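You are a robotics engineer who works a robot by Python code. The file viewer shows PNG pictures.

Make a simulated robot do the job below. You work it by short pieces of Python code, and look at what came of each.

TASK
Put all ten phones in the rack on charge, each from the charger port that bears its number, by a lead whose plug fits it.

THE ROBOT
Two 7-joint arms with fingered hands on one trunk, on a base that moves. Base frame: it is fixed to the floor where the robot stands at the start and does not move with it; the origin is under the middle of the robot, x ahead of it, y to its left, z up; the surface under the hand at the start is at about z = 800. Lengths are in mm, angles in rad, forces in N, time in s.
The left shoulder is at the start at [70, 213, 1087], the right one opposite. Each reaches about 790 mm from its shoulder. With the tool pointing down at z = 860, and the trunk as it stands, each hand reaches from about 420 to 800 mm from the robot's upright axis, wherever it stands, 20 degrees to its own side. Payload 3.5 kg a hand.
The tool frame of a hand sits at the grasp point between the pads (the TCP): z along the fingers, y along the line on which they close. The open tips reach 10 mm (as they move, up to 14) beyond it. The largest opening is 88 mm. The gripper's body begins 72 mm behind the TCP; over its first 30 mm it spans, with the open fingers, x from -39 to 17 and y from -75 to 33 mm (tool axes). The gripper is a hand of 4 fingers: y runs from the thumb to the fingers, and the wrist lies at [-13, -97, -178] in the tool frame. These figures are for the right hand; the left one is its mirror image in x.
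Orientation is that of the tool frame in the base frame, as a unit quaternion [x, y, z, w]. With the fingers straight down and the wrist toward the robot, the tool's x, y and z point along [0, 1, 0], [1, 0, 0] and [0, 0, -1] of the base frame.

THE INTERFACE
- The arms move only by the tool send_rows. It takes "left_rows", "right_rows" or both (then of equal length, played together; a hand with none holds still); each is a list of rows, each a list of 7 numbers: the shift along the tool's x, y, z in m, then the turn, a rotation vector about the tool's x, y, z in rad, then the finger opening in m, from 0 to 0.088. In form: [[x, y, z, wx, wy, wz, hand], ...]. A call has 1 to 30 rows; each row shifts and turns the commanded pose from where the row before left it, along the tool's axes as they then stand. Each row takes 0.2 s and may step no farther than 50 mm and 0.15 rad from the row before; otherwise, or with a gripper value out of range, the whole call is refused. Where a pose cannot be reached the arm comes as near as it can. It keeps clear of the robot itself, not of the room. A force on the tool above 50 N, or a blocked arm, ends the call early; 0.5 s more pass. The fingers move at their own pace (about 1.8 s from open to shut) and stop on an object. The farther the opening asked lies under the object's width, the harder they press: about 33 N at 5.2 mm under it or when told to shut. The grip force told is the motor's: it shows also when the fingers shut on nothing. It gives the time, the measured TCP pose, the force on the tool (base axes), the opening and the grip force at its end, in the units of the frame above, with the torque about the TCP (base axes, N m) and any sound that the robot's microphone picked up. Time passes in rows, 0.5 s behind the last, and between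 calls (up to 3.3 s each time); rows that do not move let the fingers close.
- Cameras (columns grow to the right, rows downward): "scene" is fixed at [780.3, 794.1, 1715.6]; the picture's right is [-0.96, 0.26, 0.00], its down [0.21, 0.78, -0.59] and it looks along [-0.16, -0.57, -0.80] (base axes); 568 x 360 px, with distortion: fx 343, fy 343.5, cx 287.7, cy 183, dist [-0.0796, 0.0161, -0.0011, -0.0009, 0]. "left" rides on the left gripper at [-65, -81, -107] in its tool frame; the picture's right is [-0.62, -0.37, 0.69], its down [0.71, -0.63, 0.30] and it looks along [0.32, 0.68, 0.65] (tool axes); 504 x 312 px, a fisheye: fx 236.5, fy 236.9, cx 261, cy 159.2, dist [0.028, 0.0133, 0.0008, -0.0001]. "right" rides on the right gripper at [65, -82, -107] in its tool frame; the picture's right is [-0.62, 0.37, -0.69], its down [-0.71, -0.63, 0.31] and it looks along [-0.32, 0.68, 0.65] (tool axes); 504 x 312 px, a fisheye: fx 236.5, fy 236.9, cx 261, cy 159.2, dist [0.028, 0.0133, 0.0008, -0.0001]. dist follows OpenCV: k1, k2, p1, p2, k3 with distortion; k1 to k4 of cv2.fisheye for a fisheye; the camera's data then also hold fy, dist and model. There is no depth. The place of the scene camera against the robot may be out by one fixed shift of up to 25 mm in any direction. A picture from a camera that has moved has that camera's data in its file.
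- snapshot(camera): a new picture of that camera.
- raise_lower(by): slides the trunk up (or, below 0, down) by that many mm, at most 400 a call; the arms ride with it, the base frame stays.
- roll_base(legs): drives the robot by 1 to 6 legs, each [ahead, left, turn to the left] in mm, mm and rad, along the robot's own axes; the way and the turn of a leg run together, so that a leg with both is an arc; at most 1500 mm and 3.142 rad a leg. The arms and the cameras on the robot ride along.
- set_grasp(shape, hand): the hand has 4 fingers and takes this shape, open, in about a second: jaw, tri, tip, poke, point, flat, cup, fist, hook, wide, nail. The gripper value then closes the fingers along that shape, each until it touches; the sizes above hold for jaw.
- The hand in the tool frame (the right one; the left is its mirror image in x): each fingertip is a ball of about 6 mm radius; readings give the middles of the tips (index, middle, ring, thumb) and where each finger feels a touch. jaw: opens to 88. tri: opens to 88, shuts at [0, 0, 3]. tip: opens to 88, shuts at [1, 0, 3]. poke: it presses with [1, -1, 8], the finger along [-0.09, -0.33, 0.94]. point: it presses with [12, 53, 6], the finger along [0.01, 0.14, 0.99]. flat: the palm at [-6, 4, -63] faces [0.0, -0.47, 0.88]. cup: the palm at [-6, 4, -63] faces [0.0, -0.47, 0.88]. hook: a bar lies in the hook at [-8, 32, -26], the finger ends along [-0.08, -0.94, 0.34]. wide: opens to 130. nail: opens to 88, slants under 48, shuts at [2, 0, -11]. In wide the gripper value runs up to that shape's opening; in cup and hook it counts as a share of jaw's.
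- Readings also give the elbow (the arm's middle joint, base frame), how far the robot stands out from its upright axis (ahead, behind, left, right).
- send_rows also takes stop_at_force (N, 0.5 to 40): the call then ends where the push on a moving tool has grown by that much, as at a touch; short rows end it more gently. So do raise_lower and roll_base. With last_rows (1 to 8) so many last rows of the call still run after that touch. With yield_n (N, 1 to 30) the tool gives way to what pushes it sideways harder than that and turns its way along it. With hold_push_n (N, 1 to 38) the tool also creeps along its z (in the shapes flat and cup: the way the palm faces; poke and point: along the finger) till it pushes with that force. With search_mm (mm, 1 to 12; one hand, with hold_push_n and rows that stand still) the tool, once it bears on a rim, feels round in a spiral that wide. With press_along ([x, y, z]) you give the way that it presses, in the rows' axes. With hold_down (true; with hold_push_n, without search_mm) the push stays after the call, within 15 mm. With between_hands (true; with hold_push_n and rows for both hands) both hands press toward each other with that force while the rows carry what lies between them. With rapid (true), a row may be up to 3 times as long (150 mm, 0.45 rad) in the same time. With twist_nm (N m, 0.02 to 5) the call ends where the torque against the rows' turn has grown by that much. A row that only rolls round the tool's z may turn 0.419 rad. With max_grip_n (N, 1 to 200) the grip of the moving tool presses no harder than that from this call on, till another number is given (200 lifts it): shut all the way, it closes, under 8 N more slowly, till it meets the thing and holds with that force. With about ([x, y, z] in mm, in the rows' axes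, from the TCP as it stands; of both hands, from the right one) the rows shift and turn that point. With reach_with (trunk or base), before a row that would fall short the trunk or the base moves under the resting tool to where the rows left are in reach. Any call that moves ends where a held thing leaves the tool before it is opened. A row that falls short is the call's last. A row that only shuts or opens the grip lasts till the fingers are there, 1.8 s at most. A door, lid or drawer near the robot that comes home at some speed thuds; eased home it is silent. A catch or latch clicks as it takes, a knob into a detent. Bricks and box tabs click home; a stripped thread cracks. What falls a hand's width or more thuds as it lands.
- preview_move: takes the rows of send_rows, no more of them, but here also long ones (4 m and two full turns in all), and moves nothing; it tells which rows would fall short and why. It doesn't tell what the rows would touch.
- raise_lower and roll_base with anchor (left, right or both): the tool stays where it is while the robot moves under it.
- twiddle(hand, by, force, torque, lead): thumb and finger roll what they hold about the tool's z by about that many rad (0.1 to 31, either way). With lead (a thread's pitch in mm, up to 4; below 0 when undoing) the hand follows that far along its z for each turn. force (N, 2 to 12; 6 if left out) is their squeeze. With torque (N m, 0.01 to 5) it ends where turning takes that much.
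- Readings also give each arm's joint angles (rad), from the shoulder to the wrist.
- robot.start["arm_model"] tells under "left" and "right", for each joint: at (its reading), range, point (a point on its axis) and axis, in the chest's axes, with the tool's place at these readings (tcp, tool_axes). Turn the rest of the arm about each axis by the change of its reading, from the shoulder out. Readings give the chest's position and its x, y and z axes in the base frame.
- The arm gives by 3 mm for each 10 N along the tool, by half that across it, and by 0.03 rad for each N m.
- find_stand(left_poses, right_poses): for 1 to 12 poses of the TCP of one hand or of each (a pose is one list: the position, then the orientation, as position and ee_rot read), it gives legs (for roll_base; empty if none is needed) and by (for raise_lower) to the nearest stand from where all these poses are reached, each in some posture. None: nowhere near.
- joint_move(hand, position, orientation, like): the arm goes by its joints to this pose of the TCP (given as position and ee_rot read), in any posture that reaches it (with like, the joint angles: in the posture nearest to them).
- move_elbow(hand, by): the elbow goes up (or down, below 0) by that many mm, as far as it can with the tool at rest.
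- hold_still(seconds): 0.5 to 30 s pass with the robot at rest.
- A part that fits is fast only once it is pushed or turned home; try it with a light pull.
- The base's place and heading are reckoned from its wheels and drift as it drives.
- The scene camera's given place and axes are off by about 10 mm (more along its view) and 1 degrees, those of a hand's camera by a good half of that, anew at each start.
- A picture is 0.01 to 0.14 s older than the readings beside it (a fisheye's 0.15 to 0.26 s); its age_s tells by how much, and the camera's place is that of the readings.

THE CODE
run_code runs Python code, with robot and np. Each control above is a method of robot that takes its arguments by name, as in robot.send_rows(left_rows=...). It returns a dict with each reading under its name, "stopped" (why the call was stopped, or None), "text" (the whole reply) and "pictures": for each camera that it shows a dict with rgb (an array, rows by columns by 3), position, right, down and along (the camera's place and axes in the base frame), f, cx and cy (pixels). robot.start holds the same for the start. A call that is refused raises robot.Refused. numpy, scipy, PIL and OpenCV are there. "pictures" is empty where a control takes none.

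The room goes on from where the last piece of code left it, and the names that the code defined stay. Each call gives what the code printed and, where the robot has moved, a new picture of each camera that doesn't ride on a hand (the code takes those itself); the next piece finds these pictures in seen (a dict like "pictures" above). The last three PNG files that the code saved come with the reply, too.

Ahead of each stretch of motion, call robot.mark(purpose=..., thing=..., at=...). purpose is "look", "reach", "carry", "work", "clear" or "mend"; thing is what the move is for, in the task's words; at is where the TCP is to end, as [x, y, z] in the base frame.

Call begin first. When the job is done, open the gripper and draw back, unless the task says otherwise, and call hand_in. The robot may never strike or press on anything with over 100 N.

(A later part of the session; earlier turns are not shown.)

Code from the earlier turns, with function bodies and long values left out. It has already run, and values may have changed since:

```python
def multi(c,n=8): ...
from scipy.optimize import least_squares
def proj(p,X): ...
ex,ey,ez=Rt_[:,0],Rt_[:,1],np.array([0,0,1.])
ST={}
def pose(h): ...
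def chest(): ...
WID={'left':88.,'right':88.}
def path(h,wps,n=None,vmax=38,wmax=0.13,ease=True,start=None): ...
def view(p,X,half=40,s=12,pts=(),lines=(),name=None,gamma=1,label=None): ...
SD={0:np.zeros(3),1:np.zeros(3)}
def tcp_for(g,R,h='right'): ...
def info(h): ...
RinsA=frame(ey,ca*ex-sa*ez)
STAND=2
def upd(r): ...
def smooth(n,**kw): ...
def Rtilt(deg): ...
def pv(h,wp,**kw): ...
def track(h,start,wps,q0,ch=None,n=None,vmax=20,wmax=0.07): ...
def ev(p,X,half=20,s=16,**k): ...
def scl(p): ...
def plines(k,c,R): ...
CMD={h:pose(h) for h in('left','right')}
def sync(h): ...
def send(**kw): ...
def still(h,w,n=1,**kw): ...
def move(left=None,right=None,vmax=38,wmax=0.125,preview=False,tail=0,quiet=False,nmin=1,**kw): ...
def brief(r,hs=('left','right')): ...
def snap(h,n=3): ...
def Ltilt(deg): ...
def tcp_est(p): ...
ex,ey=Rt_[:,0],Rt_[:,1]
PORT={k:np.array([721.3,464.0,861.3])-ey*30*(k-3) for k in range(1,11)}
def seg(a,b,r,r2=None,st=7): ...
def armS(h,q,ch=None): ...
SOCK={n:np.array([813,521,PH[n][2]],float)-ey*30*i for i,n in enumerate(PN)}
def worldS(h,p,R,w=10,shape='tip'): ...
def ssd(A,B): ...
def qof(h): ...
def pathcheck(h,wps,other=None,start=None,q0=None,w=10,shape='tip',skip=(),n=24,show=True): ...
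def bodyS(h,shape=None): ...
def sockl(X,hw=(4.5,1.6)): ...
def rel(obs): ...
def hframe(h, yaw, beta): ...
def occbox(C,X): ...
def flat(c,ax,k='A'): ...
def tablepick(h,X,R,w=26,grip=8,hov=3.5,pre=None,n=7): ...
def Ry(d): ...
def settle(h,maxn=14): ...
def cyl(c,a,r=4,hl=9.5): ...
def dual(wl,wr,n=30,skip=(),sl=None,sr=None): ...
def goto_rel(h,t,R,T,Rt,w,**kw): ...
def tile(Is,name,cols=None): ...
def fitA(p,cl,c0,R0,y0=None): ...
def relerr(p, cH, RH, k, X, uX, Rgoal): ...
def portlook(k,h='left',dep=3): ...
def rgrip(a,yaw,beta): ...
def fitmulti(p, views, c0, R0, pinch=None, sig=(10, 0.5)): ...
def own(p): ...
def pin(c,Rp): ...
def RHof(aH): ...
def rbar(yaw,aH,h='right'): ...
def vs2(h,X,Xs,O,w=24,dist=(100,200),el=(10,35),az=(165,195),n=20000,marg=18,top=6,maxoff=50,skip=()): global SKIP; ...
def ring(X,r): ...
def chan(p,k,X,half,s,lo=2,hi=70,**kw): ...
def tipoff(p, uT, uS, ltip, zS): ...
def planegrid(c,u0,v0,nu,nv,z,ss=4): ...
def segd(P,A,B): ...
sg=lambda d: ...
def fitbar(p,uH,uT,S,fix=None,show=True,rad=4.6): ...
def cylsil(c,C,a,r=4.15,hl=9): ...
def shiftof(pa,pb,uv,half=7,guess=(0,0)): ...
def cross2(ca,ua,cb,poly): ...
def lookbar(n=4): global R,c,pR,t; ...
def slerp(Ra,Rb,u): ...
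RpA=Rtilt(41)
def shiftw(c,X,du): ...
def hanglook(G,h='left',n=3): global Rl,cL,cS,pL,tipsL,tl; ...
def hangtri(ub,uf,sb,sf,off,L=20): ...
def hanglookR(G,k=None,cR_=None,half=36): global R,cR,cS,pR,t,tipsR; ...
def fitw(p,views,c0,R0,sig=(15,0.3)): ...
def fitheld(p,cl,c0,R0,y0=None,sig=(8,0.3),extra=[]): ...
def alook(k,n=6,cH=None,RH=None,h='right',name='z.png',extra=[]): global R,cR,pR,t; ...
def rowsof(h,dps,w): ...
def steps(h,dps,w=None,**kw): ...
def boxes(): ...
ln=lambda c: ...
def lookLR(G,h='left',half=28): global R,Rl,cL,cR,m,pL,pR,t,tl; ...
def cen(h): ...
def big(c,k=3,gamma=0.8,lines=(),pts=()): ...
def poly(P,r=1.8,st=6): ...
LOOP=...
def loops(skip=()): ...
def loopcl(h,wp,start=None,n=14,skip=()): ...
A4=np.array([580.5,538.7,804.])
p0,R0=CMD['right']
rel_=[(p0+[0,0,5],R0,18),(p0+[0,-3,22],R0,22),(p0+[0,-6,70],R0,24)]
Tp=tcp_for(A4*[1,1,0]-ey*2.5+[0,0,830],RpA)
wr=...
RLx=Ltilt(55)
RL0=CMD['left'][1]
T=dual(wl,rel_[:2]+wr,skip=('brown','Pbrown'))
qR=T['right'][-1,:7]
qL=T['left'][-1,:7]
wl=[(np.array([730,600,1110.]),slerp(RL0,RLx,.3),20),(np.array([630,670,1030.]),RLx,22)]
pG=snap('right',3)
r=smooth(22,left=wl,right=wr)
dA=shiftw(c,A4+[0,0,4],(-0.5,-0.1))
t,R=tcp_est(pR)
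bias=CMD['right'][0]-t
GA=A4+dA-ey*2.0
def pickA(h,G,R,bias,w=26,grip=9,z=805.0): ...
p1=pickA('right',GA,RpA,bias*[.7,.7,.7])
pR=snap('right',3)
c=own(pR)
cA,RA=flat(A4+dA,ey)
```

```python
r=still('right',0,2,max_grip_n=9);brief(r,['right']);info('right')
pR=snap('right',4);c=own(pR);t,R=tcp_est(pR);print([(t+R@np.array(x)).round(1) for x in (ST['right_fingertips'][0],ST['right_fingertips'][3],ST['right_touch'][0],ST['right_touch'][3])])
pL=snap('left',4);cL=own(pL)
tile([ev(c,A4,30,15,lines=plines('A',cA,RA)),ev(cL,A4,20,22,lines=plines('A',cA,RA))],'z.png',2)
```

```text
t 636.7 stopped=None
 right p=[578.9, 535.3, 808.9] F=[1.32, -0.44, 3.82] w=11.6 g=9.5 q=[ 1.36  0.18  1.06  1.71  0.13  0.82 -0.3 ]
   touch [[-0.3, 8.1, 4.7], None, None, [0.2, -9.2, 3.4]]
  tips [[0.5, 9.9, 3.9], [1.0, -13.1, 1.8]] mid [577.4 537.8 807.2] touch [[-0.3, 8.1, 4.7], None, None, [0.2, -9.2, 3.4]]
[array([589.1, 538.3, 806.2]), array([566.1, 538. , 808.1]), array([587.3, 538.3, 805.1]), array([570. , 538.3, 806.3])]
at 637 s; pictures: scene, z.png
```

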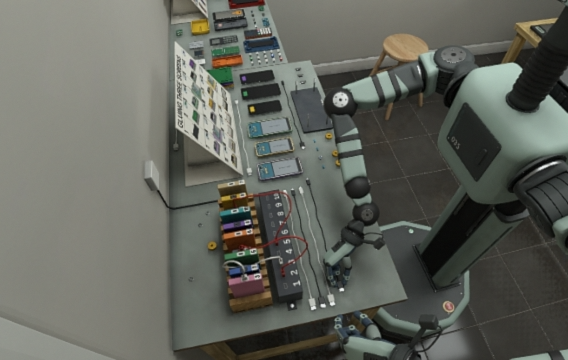

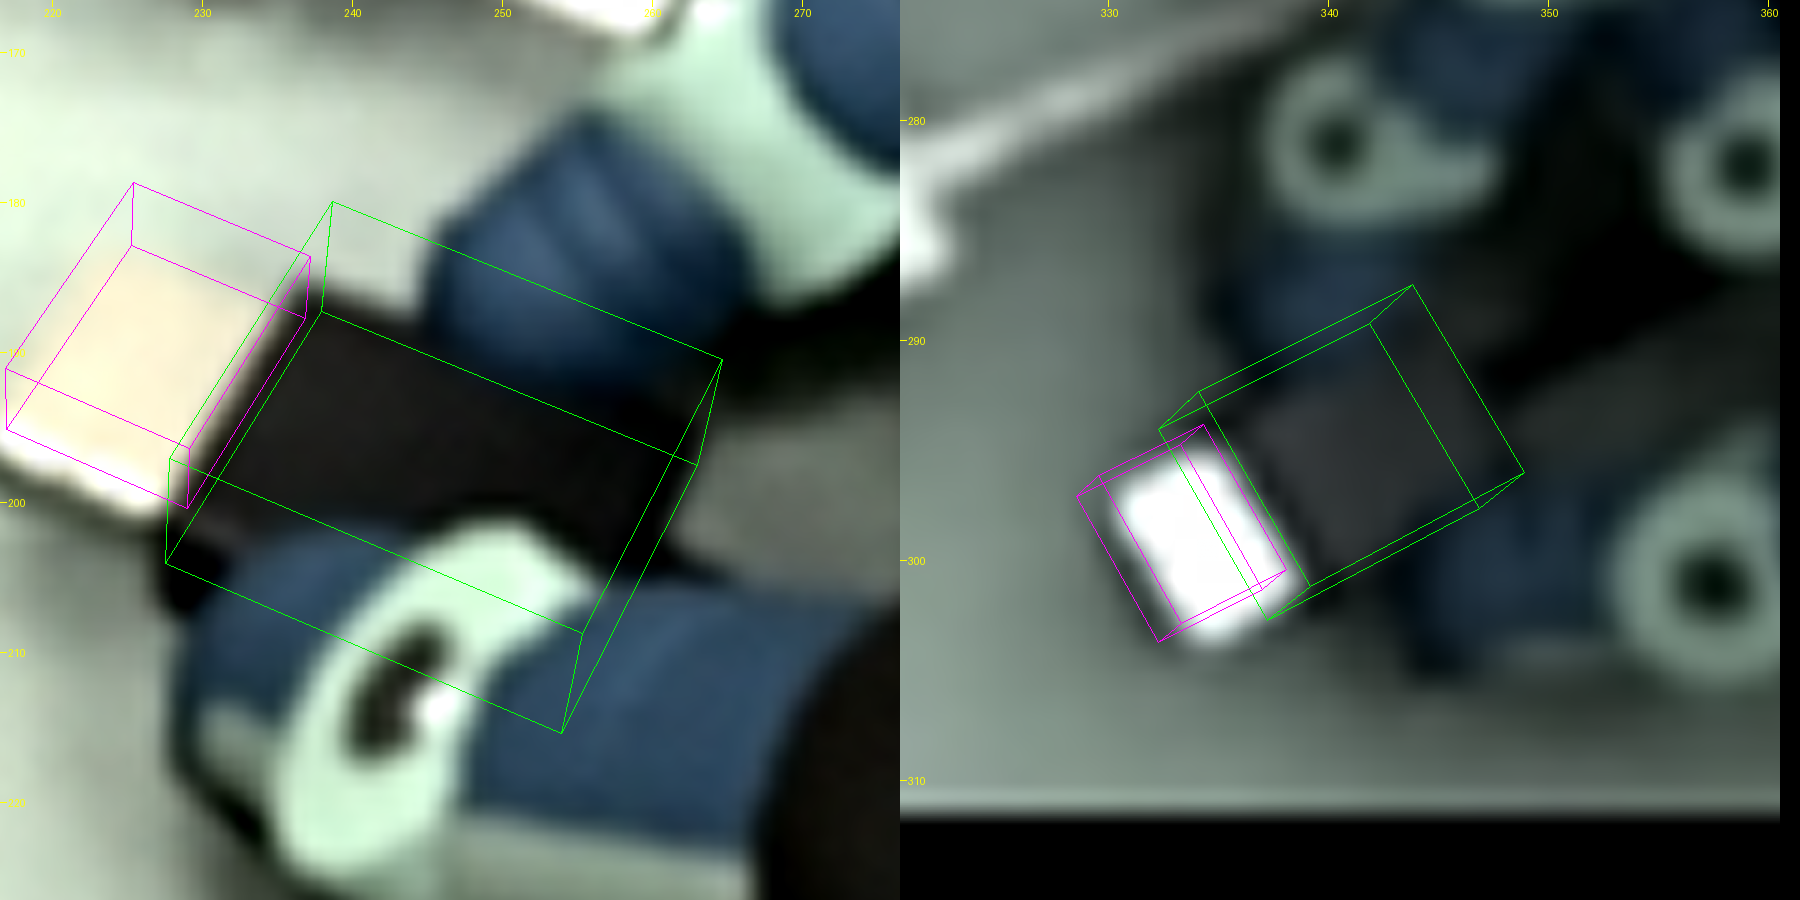

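```python
p0,R0=CMD['right']
robot.mark(purpose='mend',thing='A plug of a black lead (for phone 4)',at=list(map(float,p0+[0,0,20])))
r=send(right_rows=rowsof('right',[[0,0,1.5],[0,0,4],[0,0,8],[0,0,6]],26))
r=upd(robot.set_grasp(shape='nail',hand='right'));WID['right']=88;print(ST['right_fingertips'])
r=still('right',23,1);brief(r,['right']);print(ST['right_fingertips'])
pR=snap('right',4);c=own(pR);t,R=tcp_est(pR);pL=snap('left',4);cL=own(pL)
tp=[t+R@np.array(x) for x in np.array(ST['right_fingertips'])[[0,3]]];print(t,tp)
tile([view(c,(255,200),45,10,gamma=0.6,lines=plines('A',cA,RA),pts=tp),view(cL,(345,280),30,15,gamma=0.5,lines=plines('A',cA,RA),pts=tp)],'z.png',2)
```

```text
[[0.6, 49.6, 2.2], [-6.8, -2.8, -39.6], [-20.9, -6.1, -45.9], [0.6, -48.5, 1.3]]
t 641.6 stopped=None
 right p=[578.3, 535.9, 826.7] F=[-0.07, -0.07, 0.02] w=22.4 g=0.0 q=[ 1.39  0.2   1.1   1.76  0.21  0.83 -0.26]
[[2.4, 16.7, -10.2], [-8.0, -2.8, -39.7], [-20.9, -6.8, -46.2], [2.0, -19.0, -11.2]]
[578.788 535.397 827.171] [array([595.345, 530.016, 836.423]), array([559.632, 530.104, 836.943])]
at 642 s; pictures: scene, z.png
```

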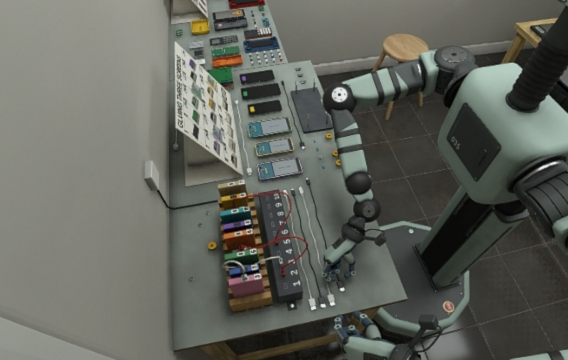

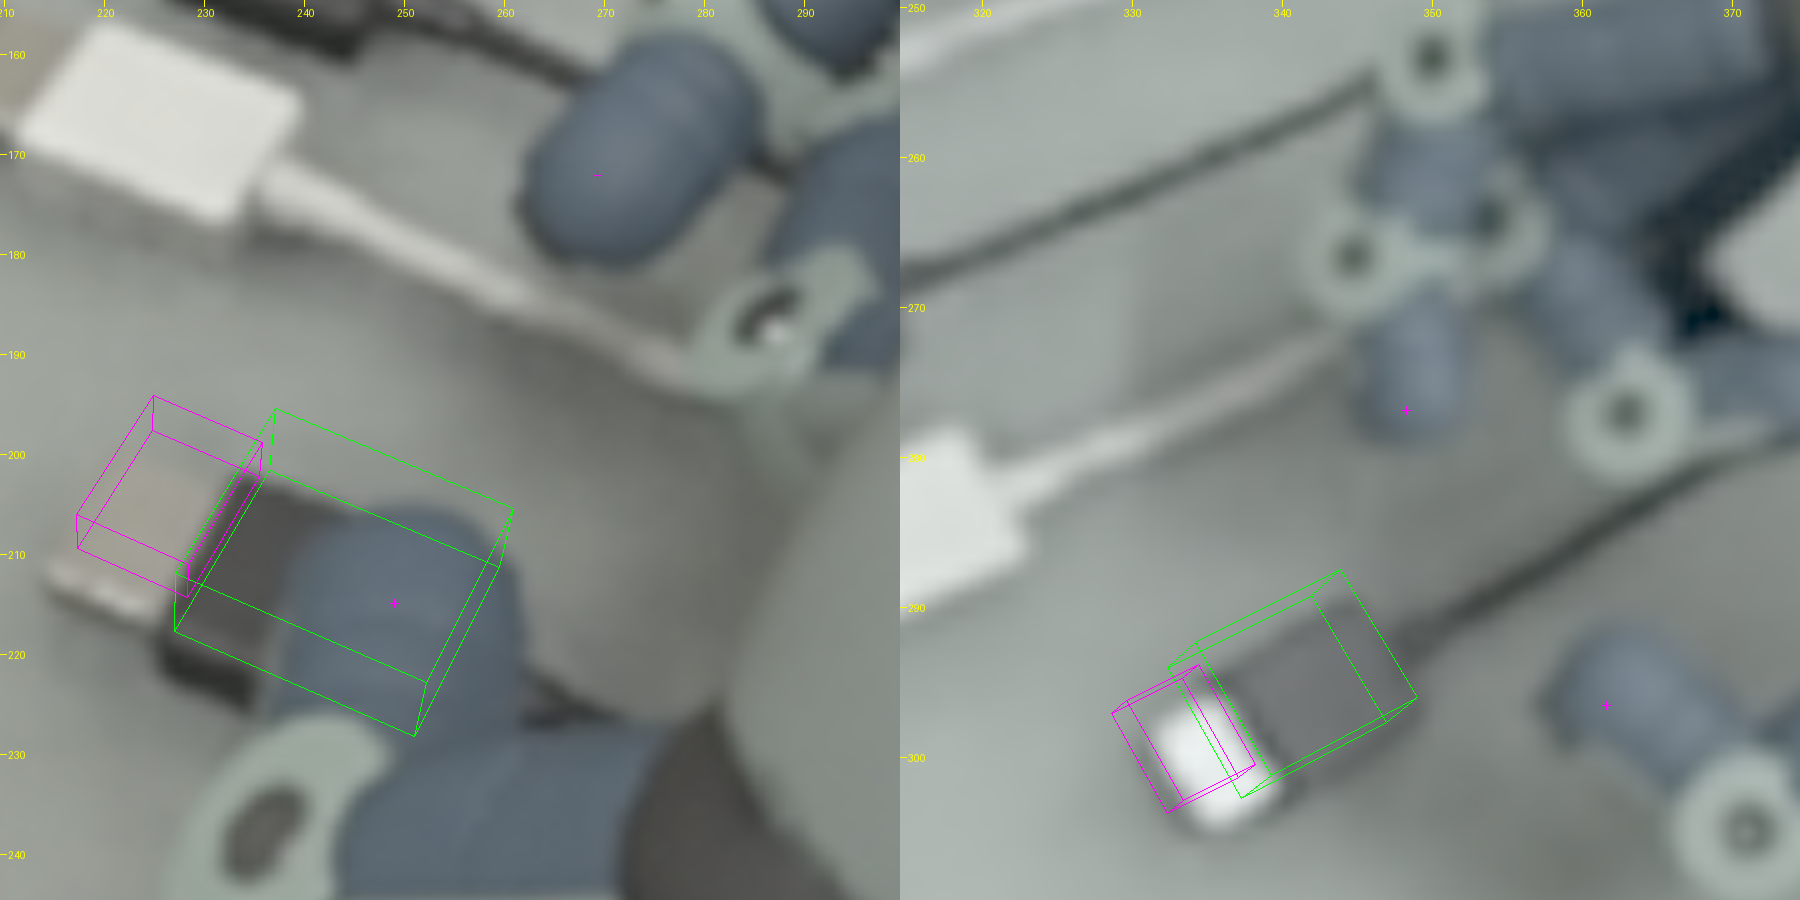

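```python
dB=shiftw(c,A4+dA+[0,0,4],(-2.8,6.2));A4b=A4+dA+dB;print(dB,A4b)
Rv=Rtilt(0);GA=A4b-ey*3.0
Th=tcp_for(GA*[1,1,0]+[0,0,822],Rv);bias=CMD['right'][0]-t;print(bias)
Tq=pathcheck('right',[(Th,Rv,24),(Th-[0,0,16],Rv,24),(Th-[0,0,13],Rtilt(46),10)],bodyS('left'),skip=('table',));print(Tq[::4,:9].round(2))
assert Tq[:,7].max()<2
r=upd(robot.set_grasp(shape='tip',hand='right'));WID['right']=88
r=smooth(9,right=(Th+bias,Rv,24))
pR=snap('right',4);c=own(pR);t,R=tcp_est(pR);cA,RA=flat(A4b,ey)
ev(c,A4b,30,15,lines=plines('A',cA,RA),name='z.png')
```

```text
[-5.567 -0.176  0.   ] [574.858 538.881 804.   ]
[ 2.562 -0.714 -0.097]
right rows 12 hand (np.float64(59.3), 'charger', np.float64(0.0)) arm (np.float64(132.8), 'charger') other 141 ikerr 0.0 margin 0.06 [ 1.37  0.18  0.97  1.72 -0.05  0.81 -0.32]
[[ 1.39  0.19  1.11  1.74  0.22  0.83 -0.25  0.    0.59]
 [ 1.38  0.05  1.31  1.65  0.81  0.86 -0.05  0.01  0.45]
 [ 1.39 -0.16  1.39  1.44  1.23  0.81  0.05  0.01  0.23]
 [ 1.38 -0.32  1.35  1.22  1.35  0.76  0.01  0.    0.08]
 [ 1.36 -0.09  1.33  1.5   1.06  0.85  0.01  0.01  0.31]
 [ 1.37  0.1   1.2   1.68  0.56  0.87 -0.13  0.01  0.5 ]
 [ 1.37  0.18  0.97  1.72 -0.05  0.81 -0.32  0.01  0.59]]
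t 645.6 stopped=None
 right p=[575.6, 535.5, 824.5] F=[-0.3, 0.2, -0.8] w=26.3 g=2.4 q=[ 1.45 -0.33  1.34  1.26  1.4   0.7   0.08]
  err right [-1.7  0.8  0.1] [-0.2 -0.2  0.6]
at 646 s; pictures: scene, z.png
```

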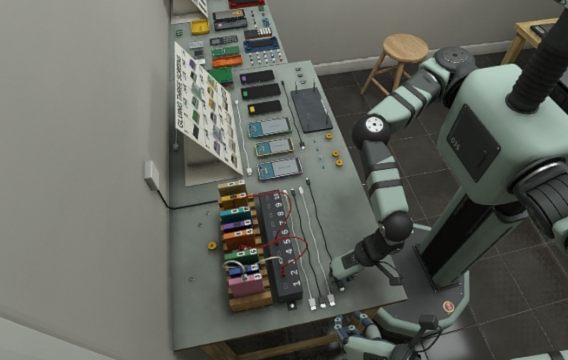

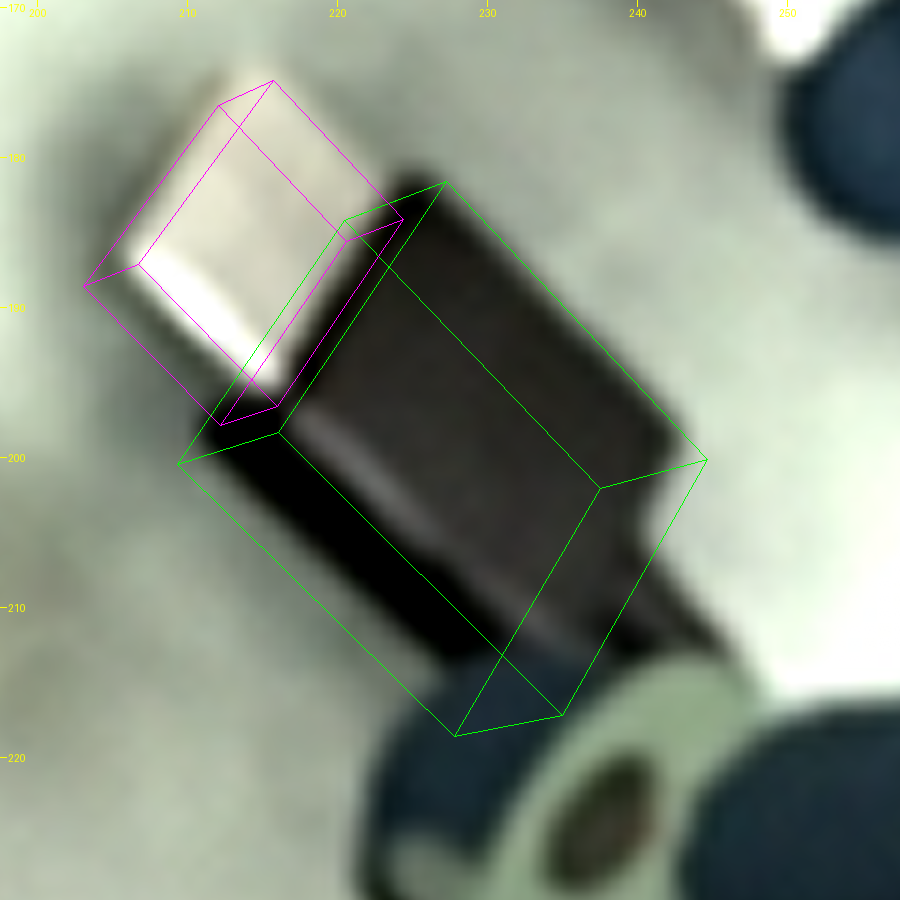

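```python
dA=shiftw(c,A4b+[0,0,4],(-0.6,-0.7));bias=CMD['right'][0]-t;A4c=A4b+dA;print(dA,bias)
T=tcp_for((A4c-ey*2.5)*[1,1,0]+[0,0,804.3],Rv)+bias
robot.mark(purpose='reach',thing='A plug of a black lead (for phone 4)',at=list(map(float,T)))
r=move(right=[(T+[0,0,4],Rv,22),(T,Rv,21)],nmin=4,tail=1,quiet=True);print('F',r['right_contact_force']);info('right')
r=still('right',0,4,max_grip_n=6);brief(r,['right']);info('right')
pR=snap('right',4);c=own(pR);t,R=tcp_est(pR);cA,RA=flat(A4c,ey)
def wtouch(h):
    p,R=pose(h);tc=ST.get(h+'_touch') or [None]*4
    print('  world tips/touch',[[(p+R@np.array(x)).round(1).tolist() if x is not None else None for x in (ST[h+'_fingertips'][i],tc[i])] for i in(0,3)])
wtouch('right')
ev(c,A4c,30,15,lines=plines('A',cA,RA),name='z.png')
```

```text
[0.072 0.657 0.   ] [ 1.66  -1.383 -0.425]
F [-0.3, -1.9, 7.7]
  tips [[0.1, 16.9, 3.7], [0.2, -17.6, 2.5]] mid [575.2 537.3 806.6] touch [[1.7, 17.6, 10.3], None, None, [3.5, -20.4, 9.9]]
t 648.2 stopped=None
 right p=[574.4, 537.3, 812.0] F=[-1.75, -0.58, 10.34] w=8.5 g=6.0 q=[ 1.42 -0.34  1.31  1.23  1.35  0.7   0.04]
   touch [[0.5, 5.3, 2.9], None, None, [0.2, -15.3, 7.7]]
  tips [[1.3, 9.3, 3.0], [-1.0, -15.1, 3.6]] mid [571.5 537.5 808.7] touch [[0.5, 5.3, 2.9], None, None, [0.2, -15.3, 7.7]]
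  world tips/touch [[[583.7, 538.4, 809.0], [579.7, 537.7, 809.1]], [[559.3, 536.7, 808.4], [559.1, 537.9, 804.3]]]
at 648 s; pictures: scene, z.png
```

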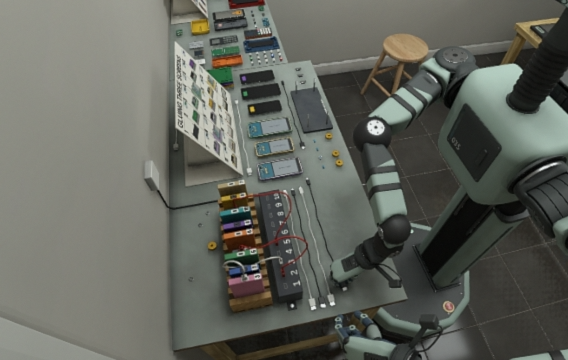

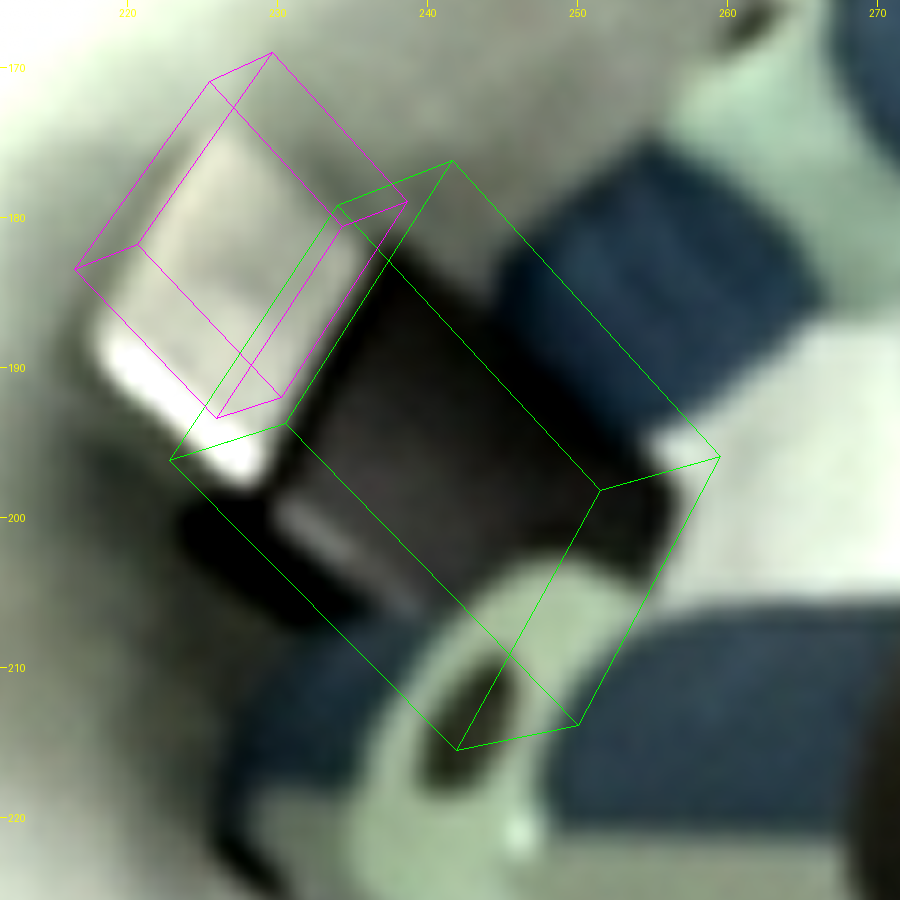

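```python
robot.mark(purpose='carry',thing='black lead (for phone 4), by its A plug',at=list(map(float,T+[0,0,6])))
r=steps('right',[[0,0,2.5],[0,0,2.5],[0,0,0]],0,max_grip_n=7);wtouch('right')
pR=snap('right',4);c=own(pR);t,R=tcp_est(pR);pL=snap('left',4);cL=own(pL)
tile([ev(c,A4c,30,15,lines=plines('A',cA,RA)),view(cL,A4c,20,22,gamma=0.5,lines=plines('A',cA,RA))],'z.png',2)
```

```text
t 649.1 stopped=None
 right p=[575.8, 535.2, 811.1] F=[-0.4, -0.9, 0.6] w=6.1 g=7.0 q=[ 1.43 -0.34  1.31  1.24  1.35  0.71  0.06]
   touch [[-0.2, 7.1, 3.9], None, None, [0.8, -8.2, 3.5]]
  tips [[-0.4, 9.6, 3.6], [0.2, -13.9, 3.1]] mid [573.6 535.2 807.8] touch [[-0.2, 7.1, 3.9], None, None, [0.8, -8.2, 3.5]]
  world tips/touch [[[585.4, 534.5, 807.5], [582.9, 534.8, 807.2]], [[561.9, 535.8, 808.0], [567.6, 536.3, 807.6]]]
at 649 s; pictures: scene, z.png
```

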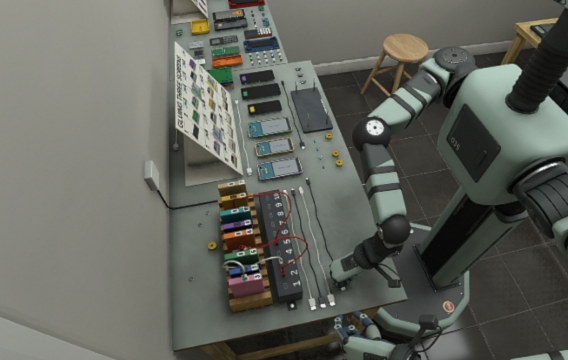

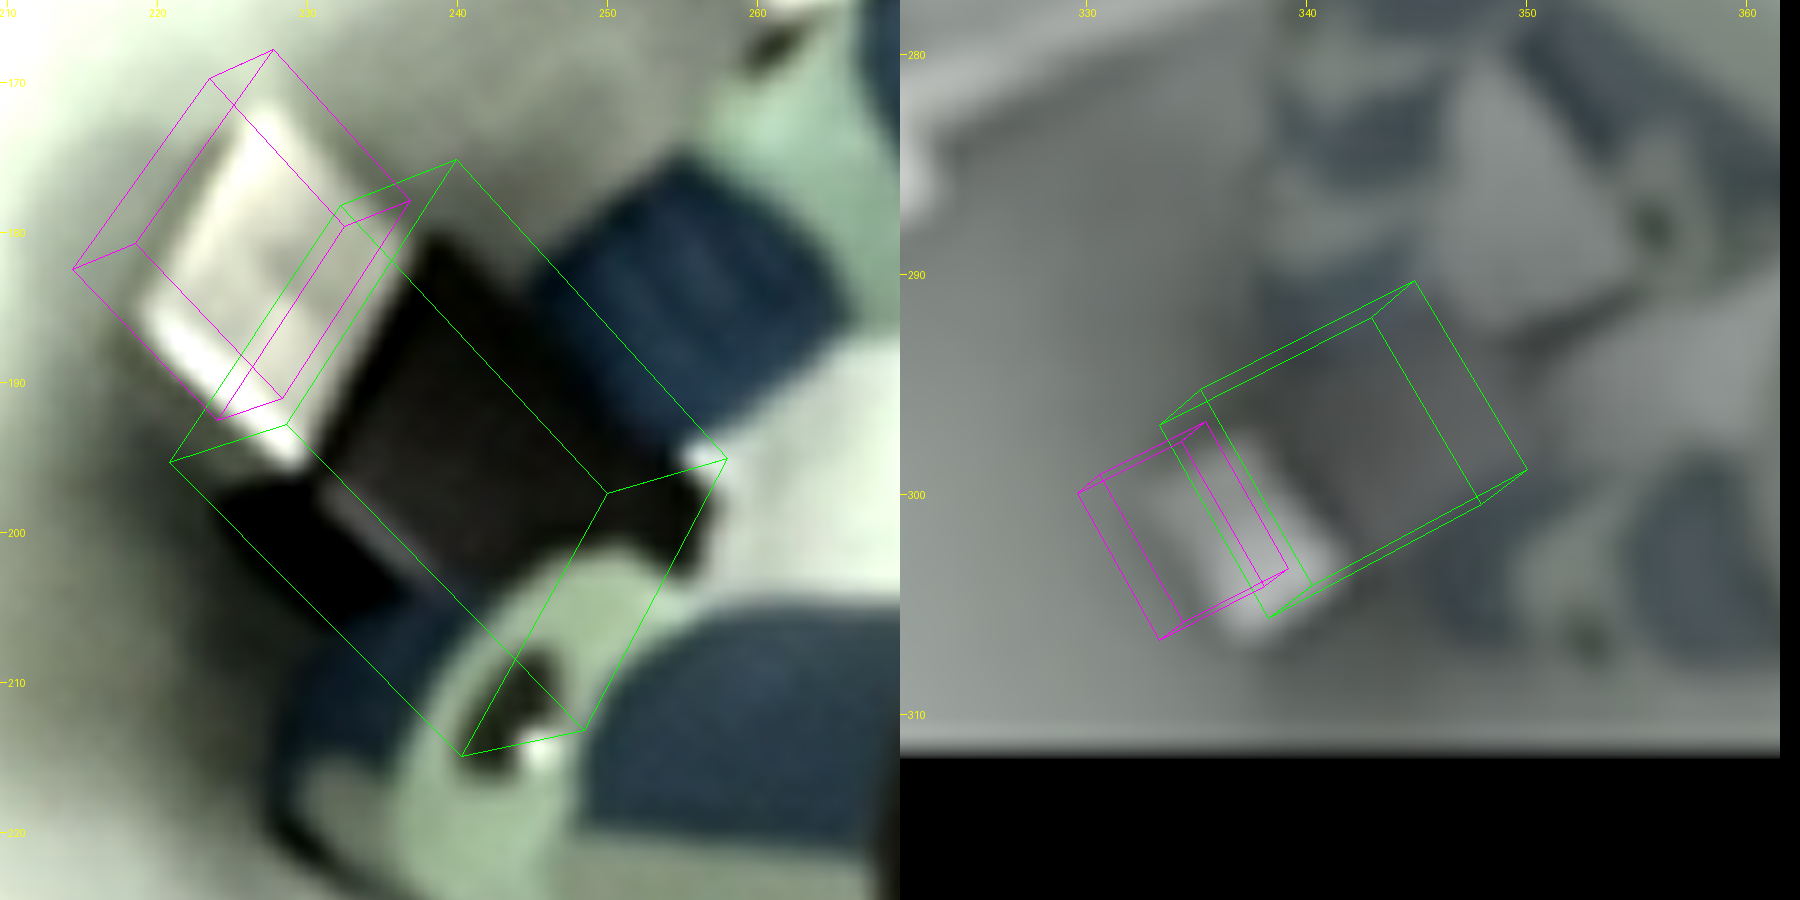

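```python
p0,R0=CMD['right'];P=p0+R0@np.array([0.5,0,3.]);Dv=R0@Rv.T
def leanwp(P,th,dz): Rr=Dv@Rtilt(th);return (P+[0,0,dz]-Rr@np.array([0.5,0,3.]),Rr,0)
wr=[leanwp(P,15,1.6),leanwp(P,35,2.2),leanwp(P,54,1.5)]
print(loopcl('right',wr));Tq=pathcheck('right',wr,bodyS('left'),skip=('table',))
r=smooth(10,right=wr,max_grip_n=5);info('right');wtouch('right')
pR=snap('right',4);c=own(pR);t,R=tcp_est(pR);pL=snap('left',4);cL=own(pL)
tile([ev(c,A4c,30,15,lines=plines('A',cA,RA)),view(cL,A4c,20,22,gamma=0.5,lines=plines('A',cA,RA))],'z.png',2)
```

```text
[88, 88, 89, 90, 90, 90, 90, 91, 91, 93, 95, 97, 100, 103]
right rows 7 hand (np.float64(67.3), 'charger', np.float64(0.67)) arm (np.float64(128.6), 'charger') other 147 ikerr 0.0 margin 0.06 [ 1.35  0.2   0.87  1.7  -0.34  0.73 -0.38]
t 651.8 stopped=None
 right p=[575.1, 532.2, 811.1] F=[-0.1, 0.3, 0.3] w=5.1 g=4.8 q=[ 1.37  0.19  0.83  1.71 -0.35  0.75 -0.37]
   touch [[0.5, 5.1, 3.8], None, None, [-0.5, -11.3, 3.5]]
  err right [-1.3 -0.7 -0.1] [-0.1  0.1  0.3]
  tips [[1.3, 7.8, 4.7], [-0.3, -11.5, 2.9]] mid [573.4 535.6 809.3] touch [[0.5, 5.1, 3.8], None, None, [-0.5, -11.3, 3.5]]
  world tips/touch [[[583.0, 536.5, 809.4], [580.3, 535.4, 809.3]], [[563.7, 534.8, 809.2], [563.9, 535.1, 808.6]]]
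at 654 s; pictures: scene, z.png
```

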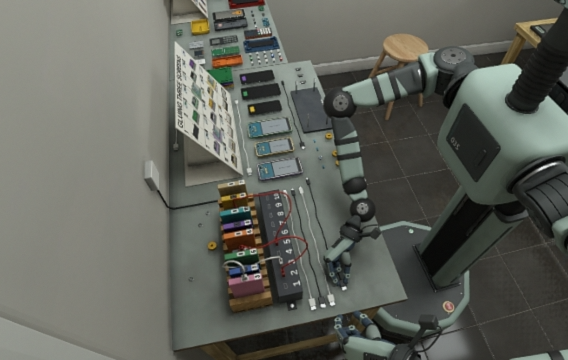

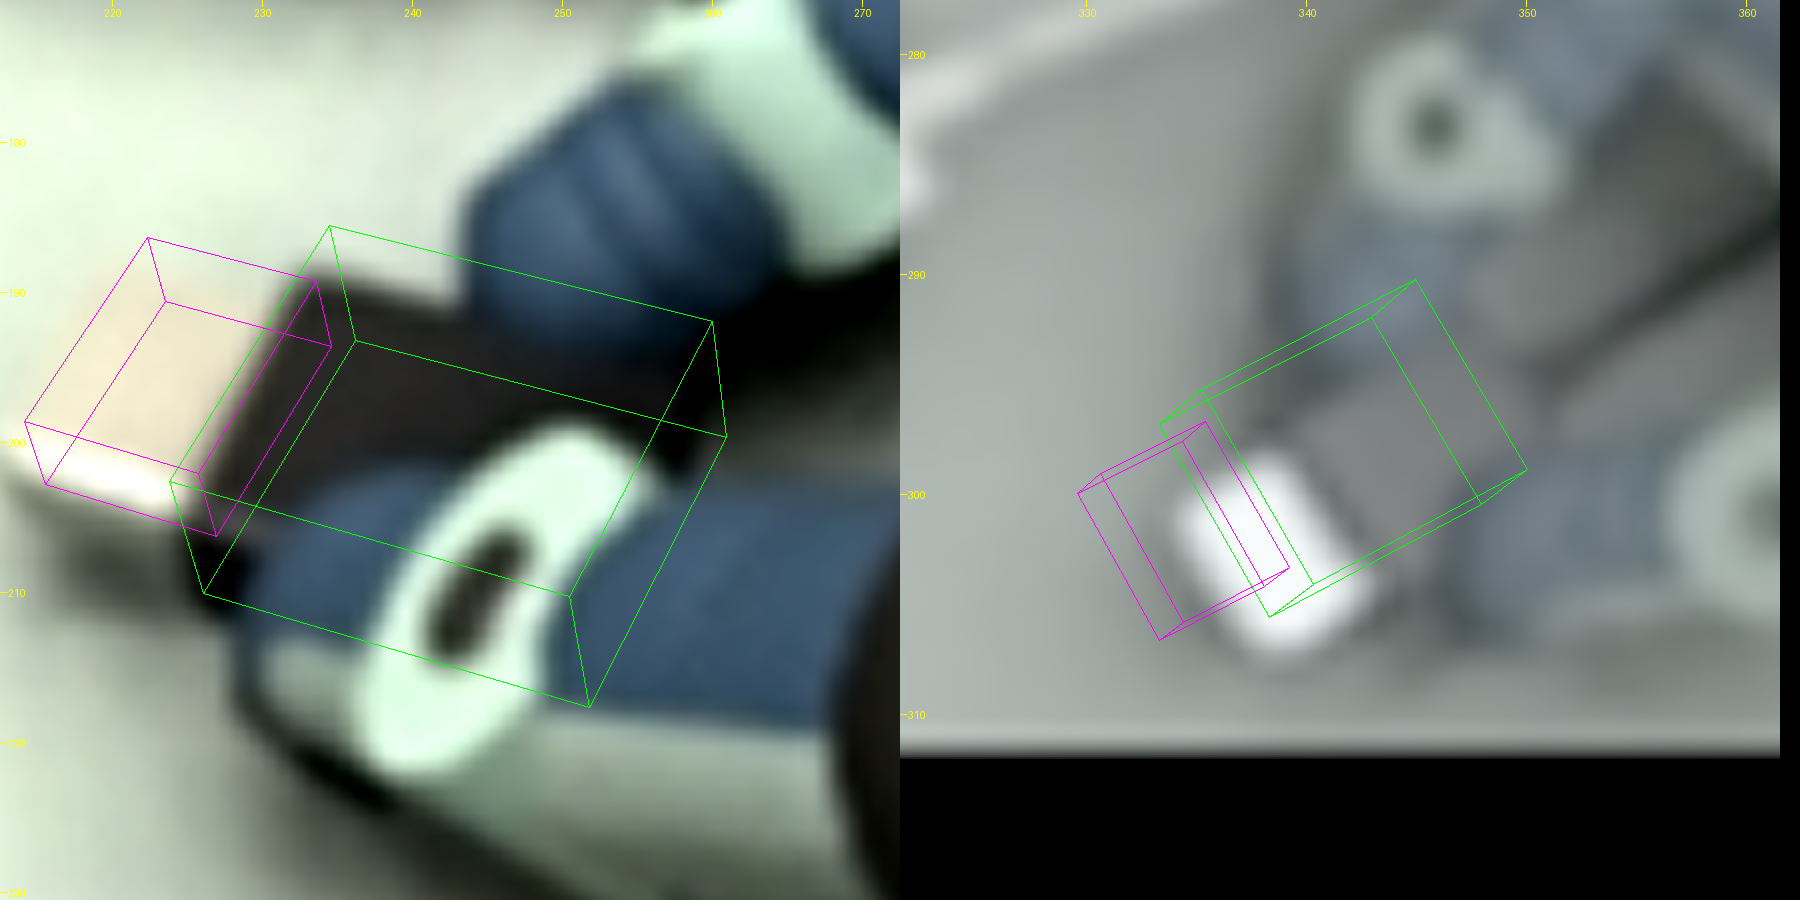

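```python
print(SD)
ch0=chest();print(ch0)
def chs(dx,dy,dz=0): return (ch0[0]+np.array([dx,dy,dz]),ch0[1])
q0=np.array([1.79,0.28,1.15,1.0,0.75,-0.1,-0.8]);R8=hframe('right',8,-10);st=(np.array([809,311,959.]),R8)
for dy in (0,60,120):
    s=''
    for nm,X in [(n,SOCK[n]+[0,0,15]) for n in('blue','green','orange','purple','teal','yellow','tan')]+[('p%d'%k,PORT[k]+[0,0,15]) for k in(1,4,6,7,8,9,10)]:
        Rr=hframe('right',0,-6);T=track('right',(st[0]+[0,dy,0],R8),[(tcp_for(X+[0,0,80],Rr),Rr,10),(tcp_for(X,Rr),Rr,10)],q0,ch=chs(0,dy));s+=' %s %.0f/%.2f'%(nm,T[:,7].max(),T[:,8].min())
    print(dy,s)
```

```text
{0: array([-2.431, -2.302, -0.   ]), 1: array([0., 0., 0.]), 2: array([-0.08 ,  0.059,  0.   ])}
(array([ 123.9,  401.5, 1165. ]), array([[ 1.   , -0.003,  0.003],
       [ 0.003,  1.   ,  0.002],
       [-0.003, -0.002,  1.   ]]))
0  blue 46/0.02 green 11/0.02 orange 0/0.20 purple 0/0.36 teal 0/0.43 yellow 0/0.49 tan 0/0.48 p1 0/0.06 p4 0/0.40 p6 0/0.43 p7 0/0.45 p8 0/0.47 p9 0/0.50 p10 0/0.52
60  blue 3/0.02 green 1/0.14 orange 0/0.44 purple 0/0.47 teal 0/0.46 yellow 0/0.52 tan 0/0.51 p1 0/0.30 p4 0/0.43 p6 0/0.48 p7 0/0.50 p8 0/0.52 p9 0/0.55 p10 0/0.57
120  blue 0/0.34 green 0/0.43 orange 0/0.47 purple 0/0.49 teal 0/0.48 yellow 0/0.55 tan 0/0.54 p1 0/0.42 p4 0/0.48 p6 0/0.53 p7 0/0.55 p8 0/0.58 p9 0/0.60 p10 0/0.62
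at 654 s; pictures: none, as the robot has not moved
```

```python
p0,R0=CMD['right'];RX=Rtilt(55);PW=np.array([555,330,900.])
wr=[(p0+[0,-4,22],R0,24),(np.array([565,450,880.]),RX,22),(PW,RX,22)]
Tq=pathcheck('right',wr,bodyS('left'),skip=('table',));print(loopcl('right',wr))
robot.mark(purpose='clear',thing='A plug of a black lead',at=list(map(float,PW)))
r=send(right_rows=rowsof('right',[[0,0,0],[0,0,1]],24))
r=smooth(11,right=wr)
robot.mark(purpose='reach',thing='A plug of a black lead (for phone 1)',at=list(map(float,CMD['left'][0])))
cS0=scl(multi('scene',8));pR0=snap('right',4)
r=upd(robot.roll_base(legs=[[0,115,0]],anchor='both'));brief(r);print(r['robot x, y, heading'],r['chest position']);sync('left');sync('right')
pR=snap('right',4);pL=snap('left',4)
tile([big(own(pR0)),big(own(pR))],'h.png',1)
```

```text
right rows 6 hand (np.float64(64.4), 'charger', np.float64(0.08)) arm (np.float64(128.6), 'charger') other 213 ikerr 0.0 margin 0.30 [ 1.75  0.9   0.56  2.22 -0.44  0.43 -0.62]
[103, 92, 89, 88, 89, 87, 80, 76, 75, 76, 78, 81, 88, 97]
t 658.8 stopped=None
 right p=[554.8, 330.4, 899.8] F=[-0.2, -0.4, 1.0] w=19.4 g=0.1 q=[ 1.73  0.91  0.57  2.22 -0.44  0.42 -0.65]
  err right [-0.2  0.4 -0.2] [-0.1 -0.2  0.6]
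t 661.9 stopped=None
 left p=[630.2, 667.8, 1029.1] F=[-0.5, 1.4, -0.5] w=20.0 g=0.0 q=[ 2.38  1.    0.38  2.01 -0.12 -0.13 -0.26]
 right p=[556.2, 328.8, 900.3] F=[0.3, -1.0, 0.8] w=19.4 g=0.0 q=[ 2.    1.28  0.38  2.13 -0.26  0.02 -0.71]
[121.2, 513.5, -0.002] [123.2, 513.2, 1165.0]
at 662 s; pictures: scene, h.png
```

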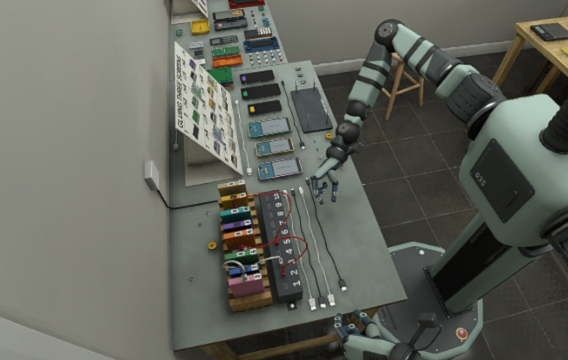

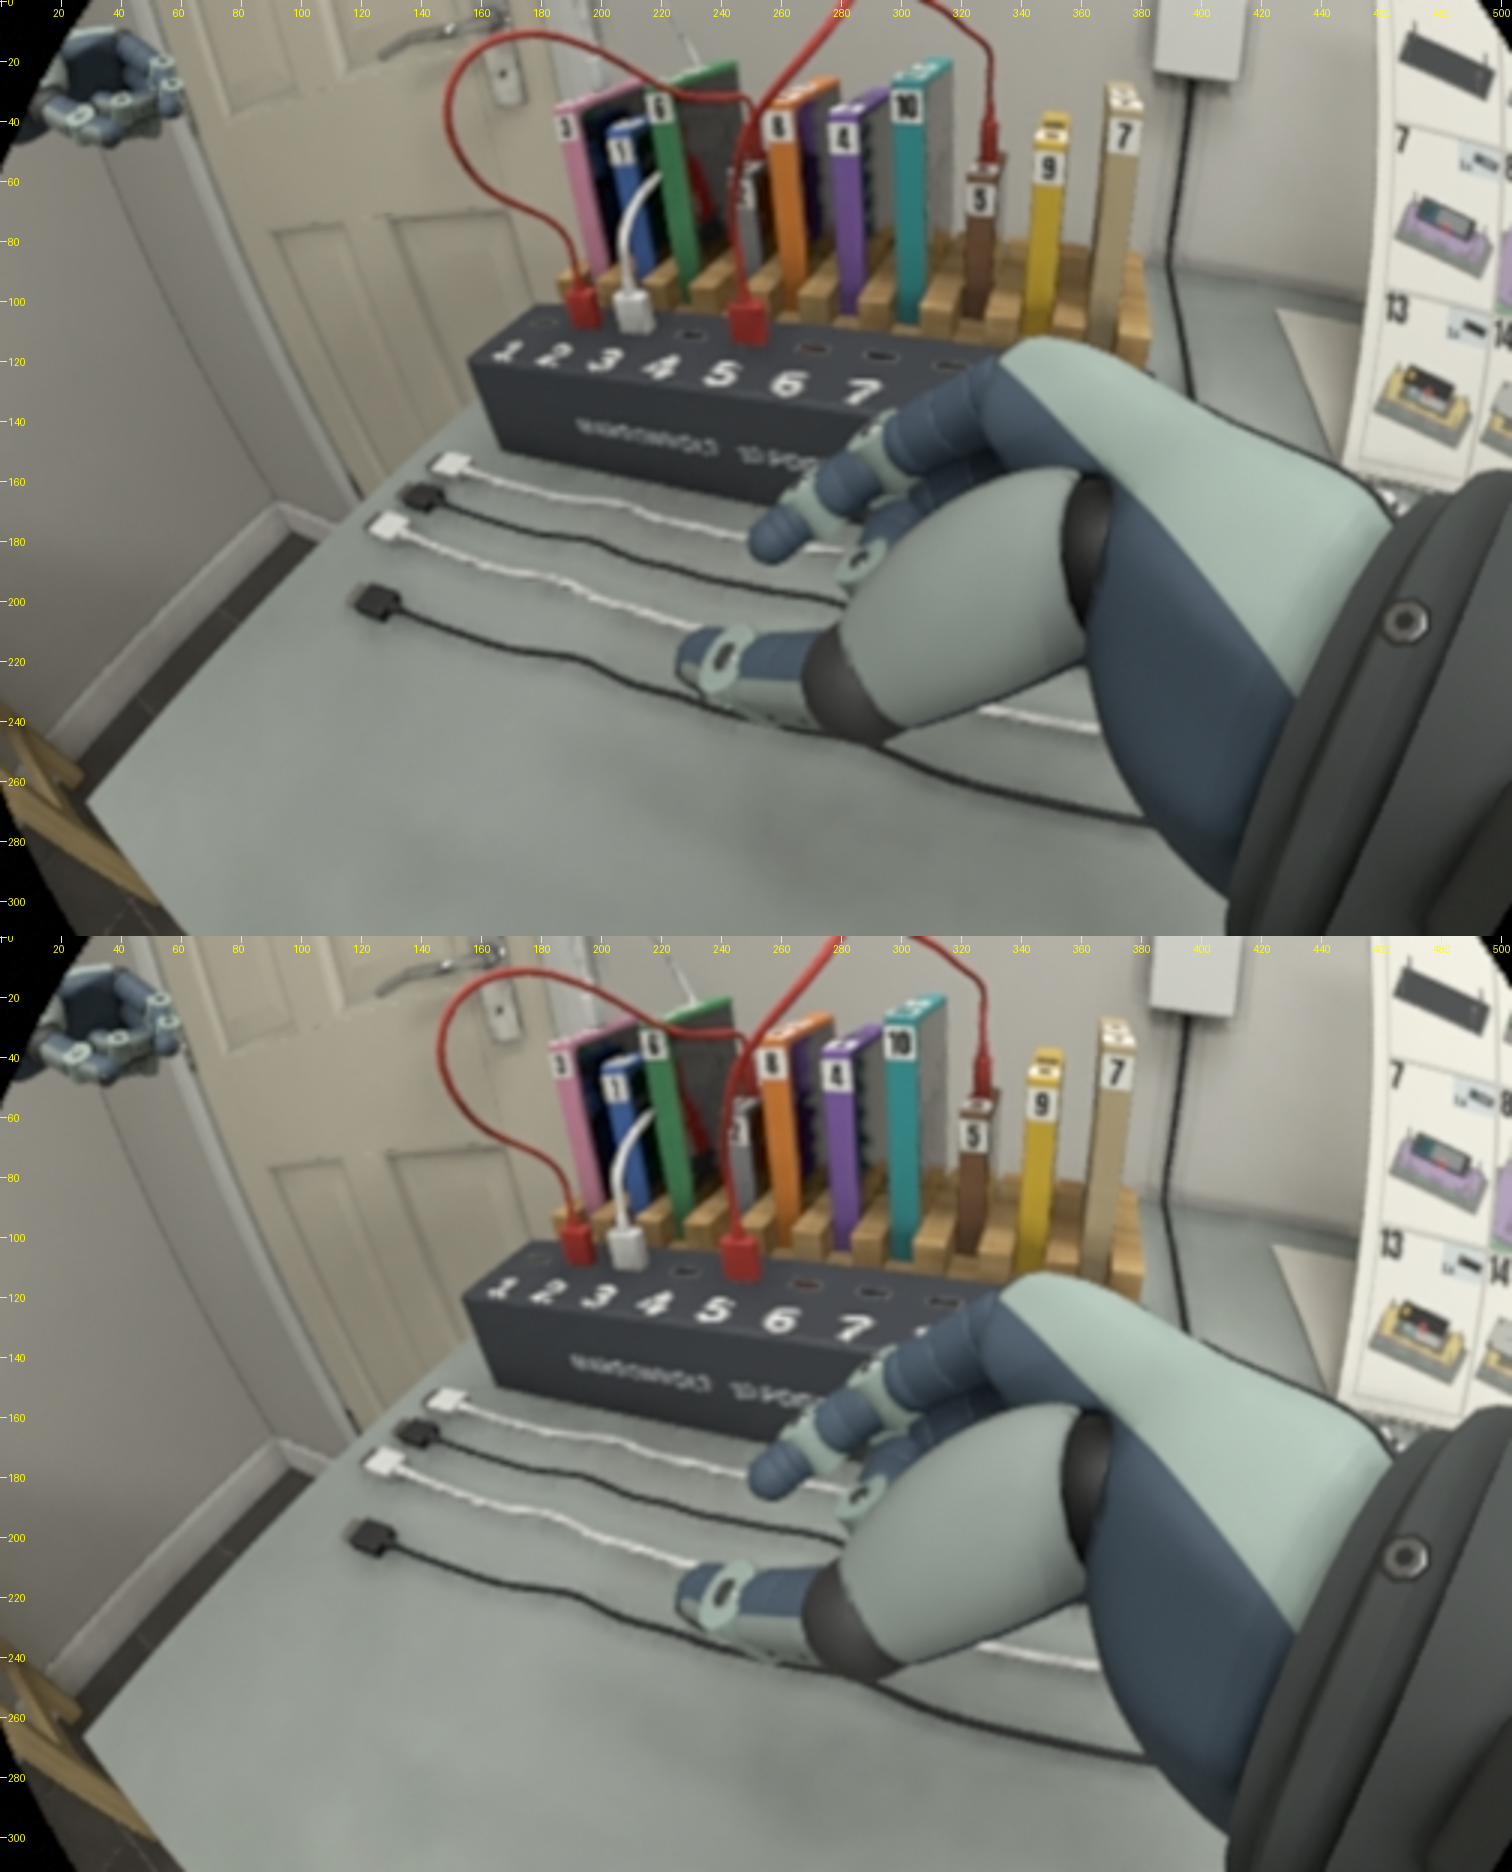

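```python
c0,c1=own(pR0),own(pR)
def regist(c0,c1,pts,half=8):
    obs=[]
    for X in pts:
        X=np.array(X,float);u0=proj(c0,X);g=proj(c1,X)-u0;d,e=shiftof(c0,c1,u0,half=half,guess=np.round(g));obs.append((X,u0+d,e))
    def f(v): return np.concatenate([proj(c1,X+[v[0],v[1],v[2]])-u for X,u,e in obs]+[[v[2]/1.0]])
    s=least_squares(f,np.zeros(3),loss='soft_l1');print('shift',s.x.round(2),'res',s.fun.round(1),[round(o[2],2) for o in obs]);return s.x
d=regist(c0,c1,[PORT[2]+[0,0,10],PORT[5]+[0,0,10],SOCK['brown']-ex*25,SOCK['teal']-ex*38-ez*8,SOCK['tan']-ex*36-ez*10,A4c,np.array([616,566,804.]),PORT[6]-ex*25])
def restand(d):
    # scene things, in the new stand's readings, have moved by d
    global STAND,A4c
    d=np.array([d[0],d[1],0.])
    for D_ in (SOCK,PORT):
        for k in D_: D_[k]=D_[k]+d
    for k in LOOP: LOOP[k]=[tuple(np.array(x)+d) for x in LOOP[k]]
    SD[STAND+1]=SD[STAND]-d;STAND+=1;print(STAND,SD[STAND])
RLv=Ltilt(0);NL=np.array([-2.0,0,-10.8])
def tcpL(g,R): return np.array(g,float)-R@NL
for th in (0,10):
    RLv=Ltilt(th);wl=[(np.array([590,570,900.]),RLv,30),(tcpL([573,542,807],RLv),RLv,26),(tcpL([560,540,1000],RLv),RLv,16),(tcpL([555,515,1152],RLv),RLv,16),(tcpL([555,440,1128],RLv),RLv,16)]
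    Tq=pathcheck('left',wl,bodyS('right'),skip=('table',));print(Tq[::5].round(2))
```

```text
shift [1.11 0.15 0.68] res [-0.1  0.3  0.5  0.1 -0.4 -0.  -0.4  0.2 -0.2 -0.2  0.3  0.2  0.1  0.1  0.2 -0.1  0.7] [0.06, 0.28, 0.03, 0.08, 0.03, 0.0, 0.01, 0.0]
left rows 21 hand (np.float64(61.0), 'charger', np.float64(0.4)) arm (np.float64(146.0), 'charger') other 135 ikerr 0.0 margin 0.15 [ 2.75 -0.15  1.04  1.8   0.84 -0.37  0.36]
[[ 2.37  0.99  0.38  2.   -0.13 -0.13 -0.27  0.    0.51]
 [ 2.38  0.73  0.41  2.12  0.05  0.17 -0.24  0.    0.39]
 [ 2.33  0.34  0.51  2.16  0.32  0.39  0.01  0.01  0.36]
 [ 2.22 -0.07  0.6   2.06  0.64  0.41  0.33  0.    0.33]
 [ 1.95 -0.22  0.55  1.91  0.67  0.55  0.41  0.    0.18]
 [ 2.25 -0.13  0.69  2.1   0.73  0.38  0.45  0.    0.27]
 [ 2.52 -0.01  0.83  2.17  0.76  0.13  0.41  0.    0.34]
 [ 2.73  0.06  0.93  2.08  0.8  -0.18  0.33  0.    0.24]
 [ 2.78 -0.04  1.01  1.9   0.83 -0.36  0.31  0.    0.18]]
left rows 20 hand (np.float64(61.0), 'charger', np.float64(0.38)) arm (np.float64(147.3), 'charger') other 153 ikerr 0.0 margin 0.16 [ 2.72 -0.03  1.03  1.91  0.73 -0.25  0.45]
[[ 2.37  0.99  0.38  2.   -0.13 -0.13 -0.27  0.    0.51]
 [ 2.34  0.72  0.42  2.13  0.03  0.2  -0.25  0.01  0.38]
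 [ 2.26  0.3   0.53  2.15  0.32  0.45  0.04  0.01  0.36]
 [ 2.05  0.03  0.56  2.05  0.47  0.6   0.23  0.    0.43]
 [ 2.04 -0.01  0.6   2.06  0.53  0.61  0.3   0.    0.39]
 [ 2.33  0.07  0.72  2.2   0.62  0.41  0.37  0.    0.31]
 [ 2.59  0.16  0.84  2.22  0.67  0.11  0.38  0.    0.3 ]
 [ 2.78  0.2   0.94  2.09  0.71 -0.21  0.34  0.    0.19]
 [ 2.72 -0.03  1.03  1.91  0.73 -0.25  0.45  0.    0.24]]
at 662 s; pictures: none, as the robot has not moved
```

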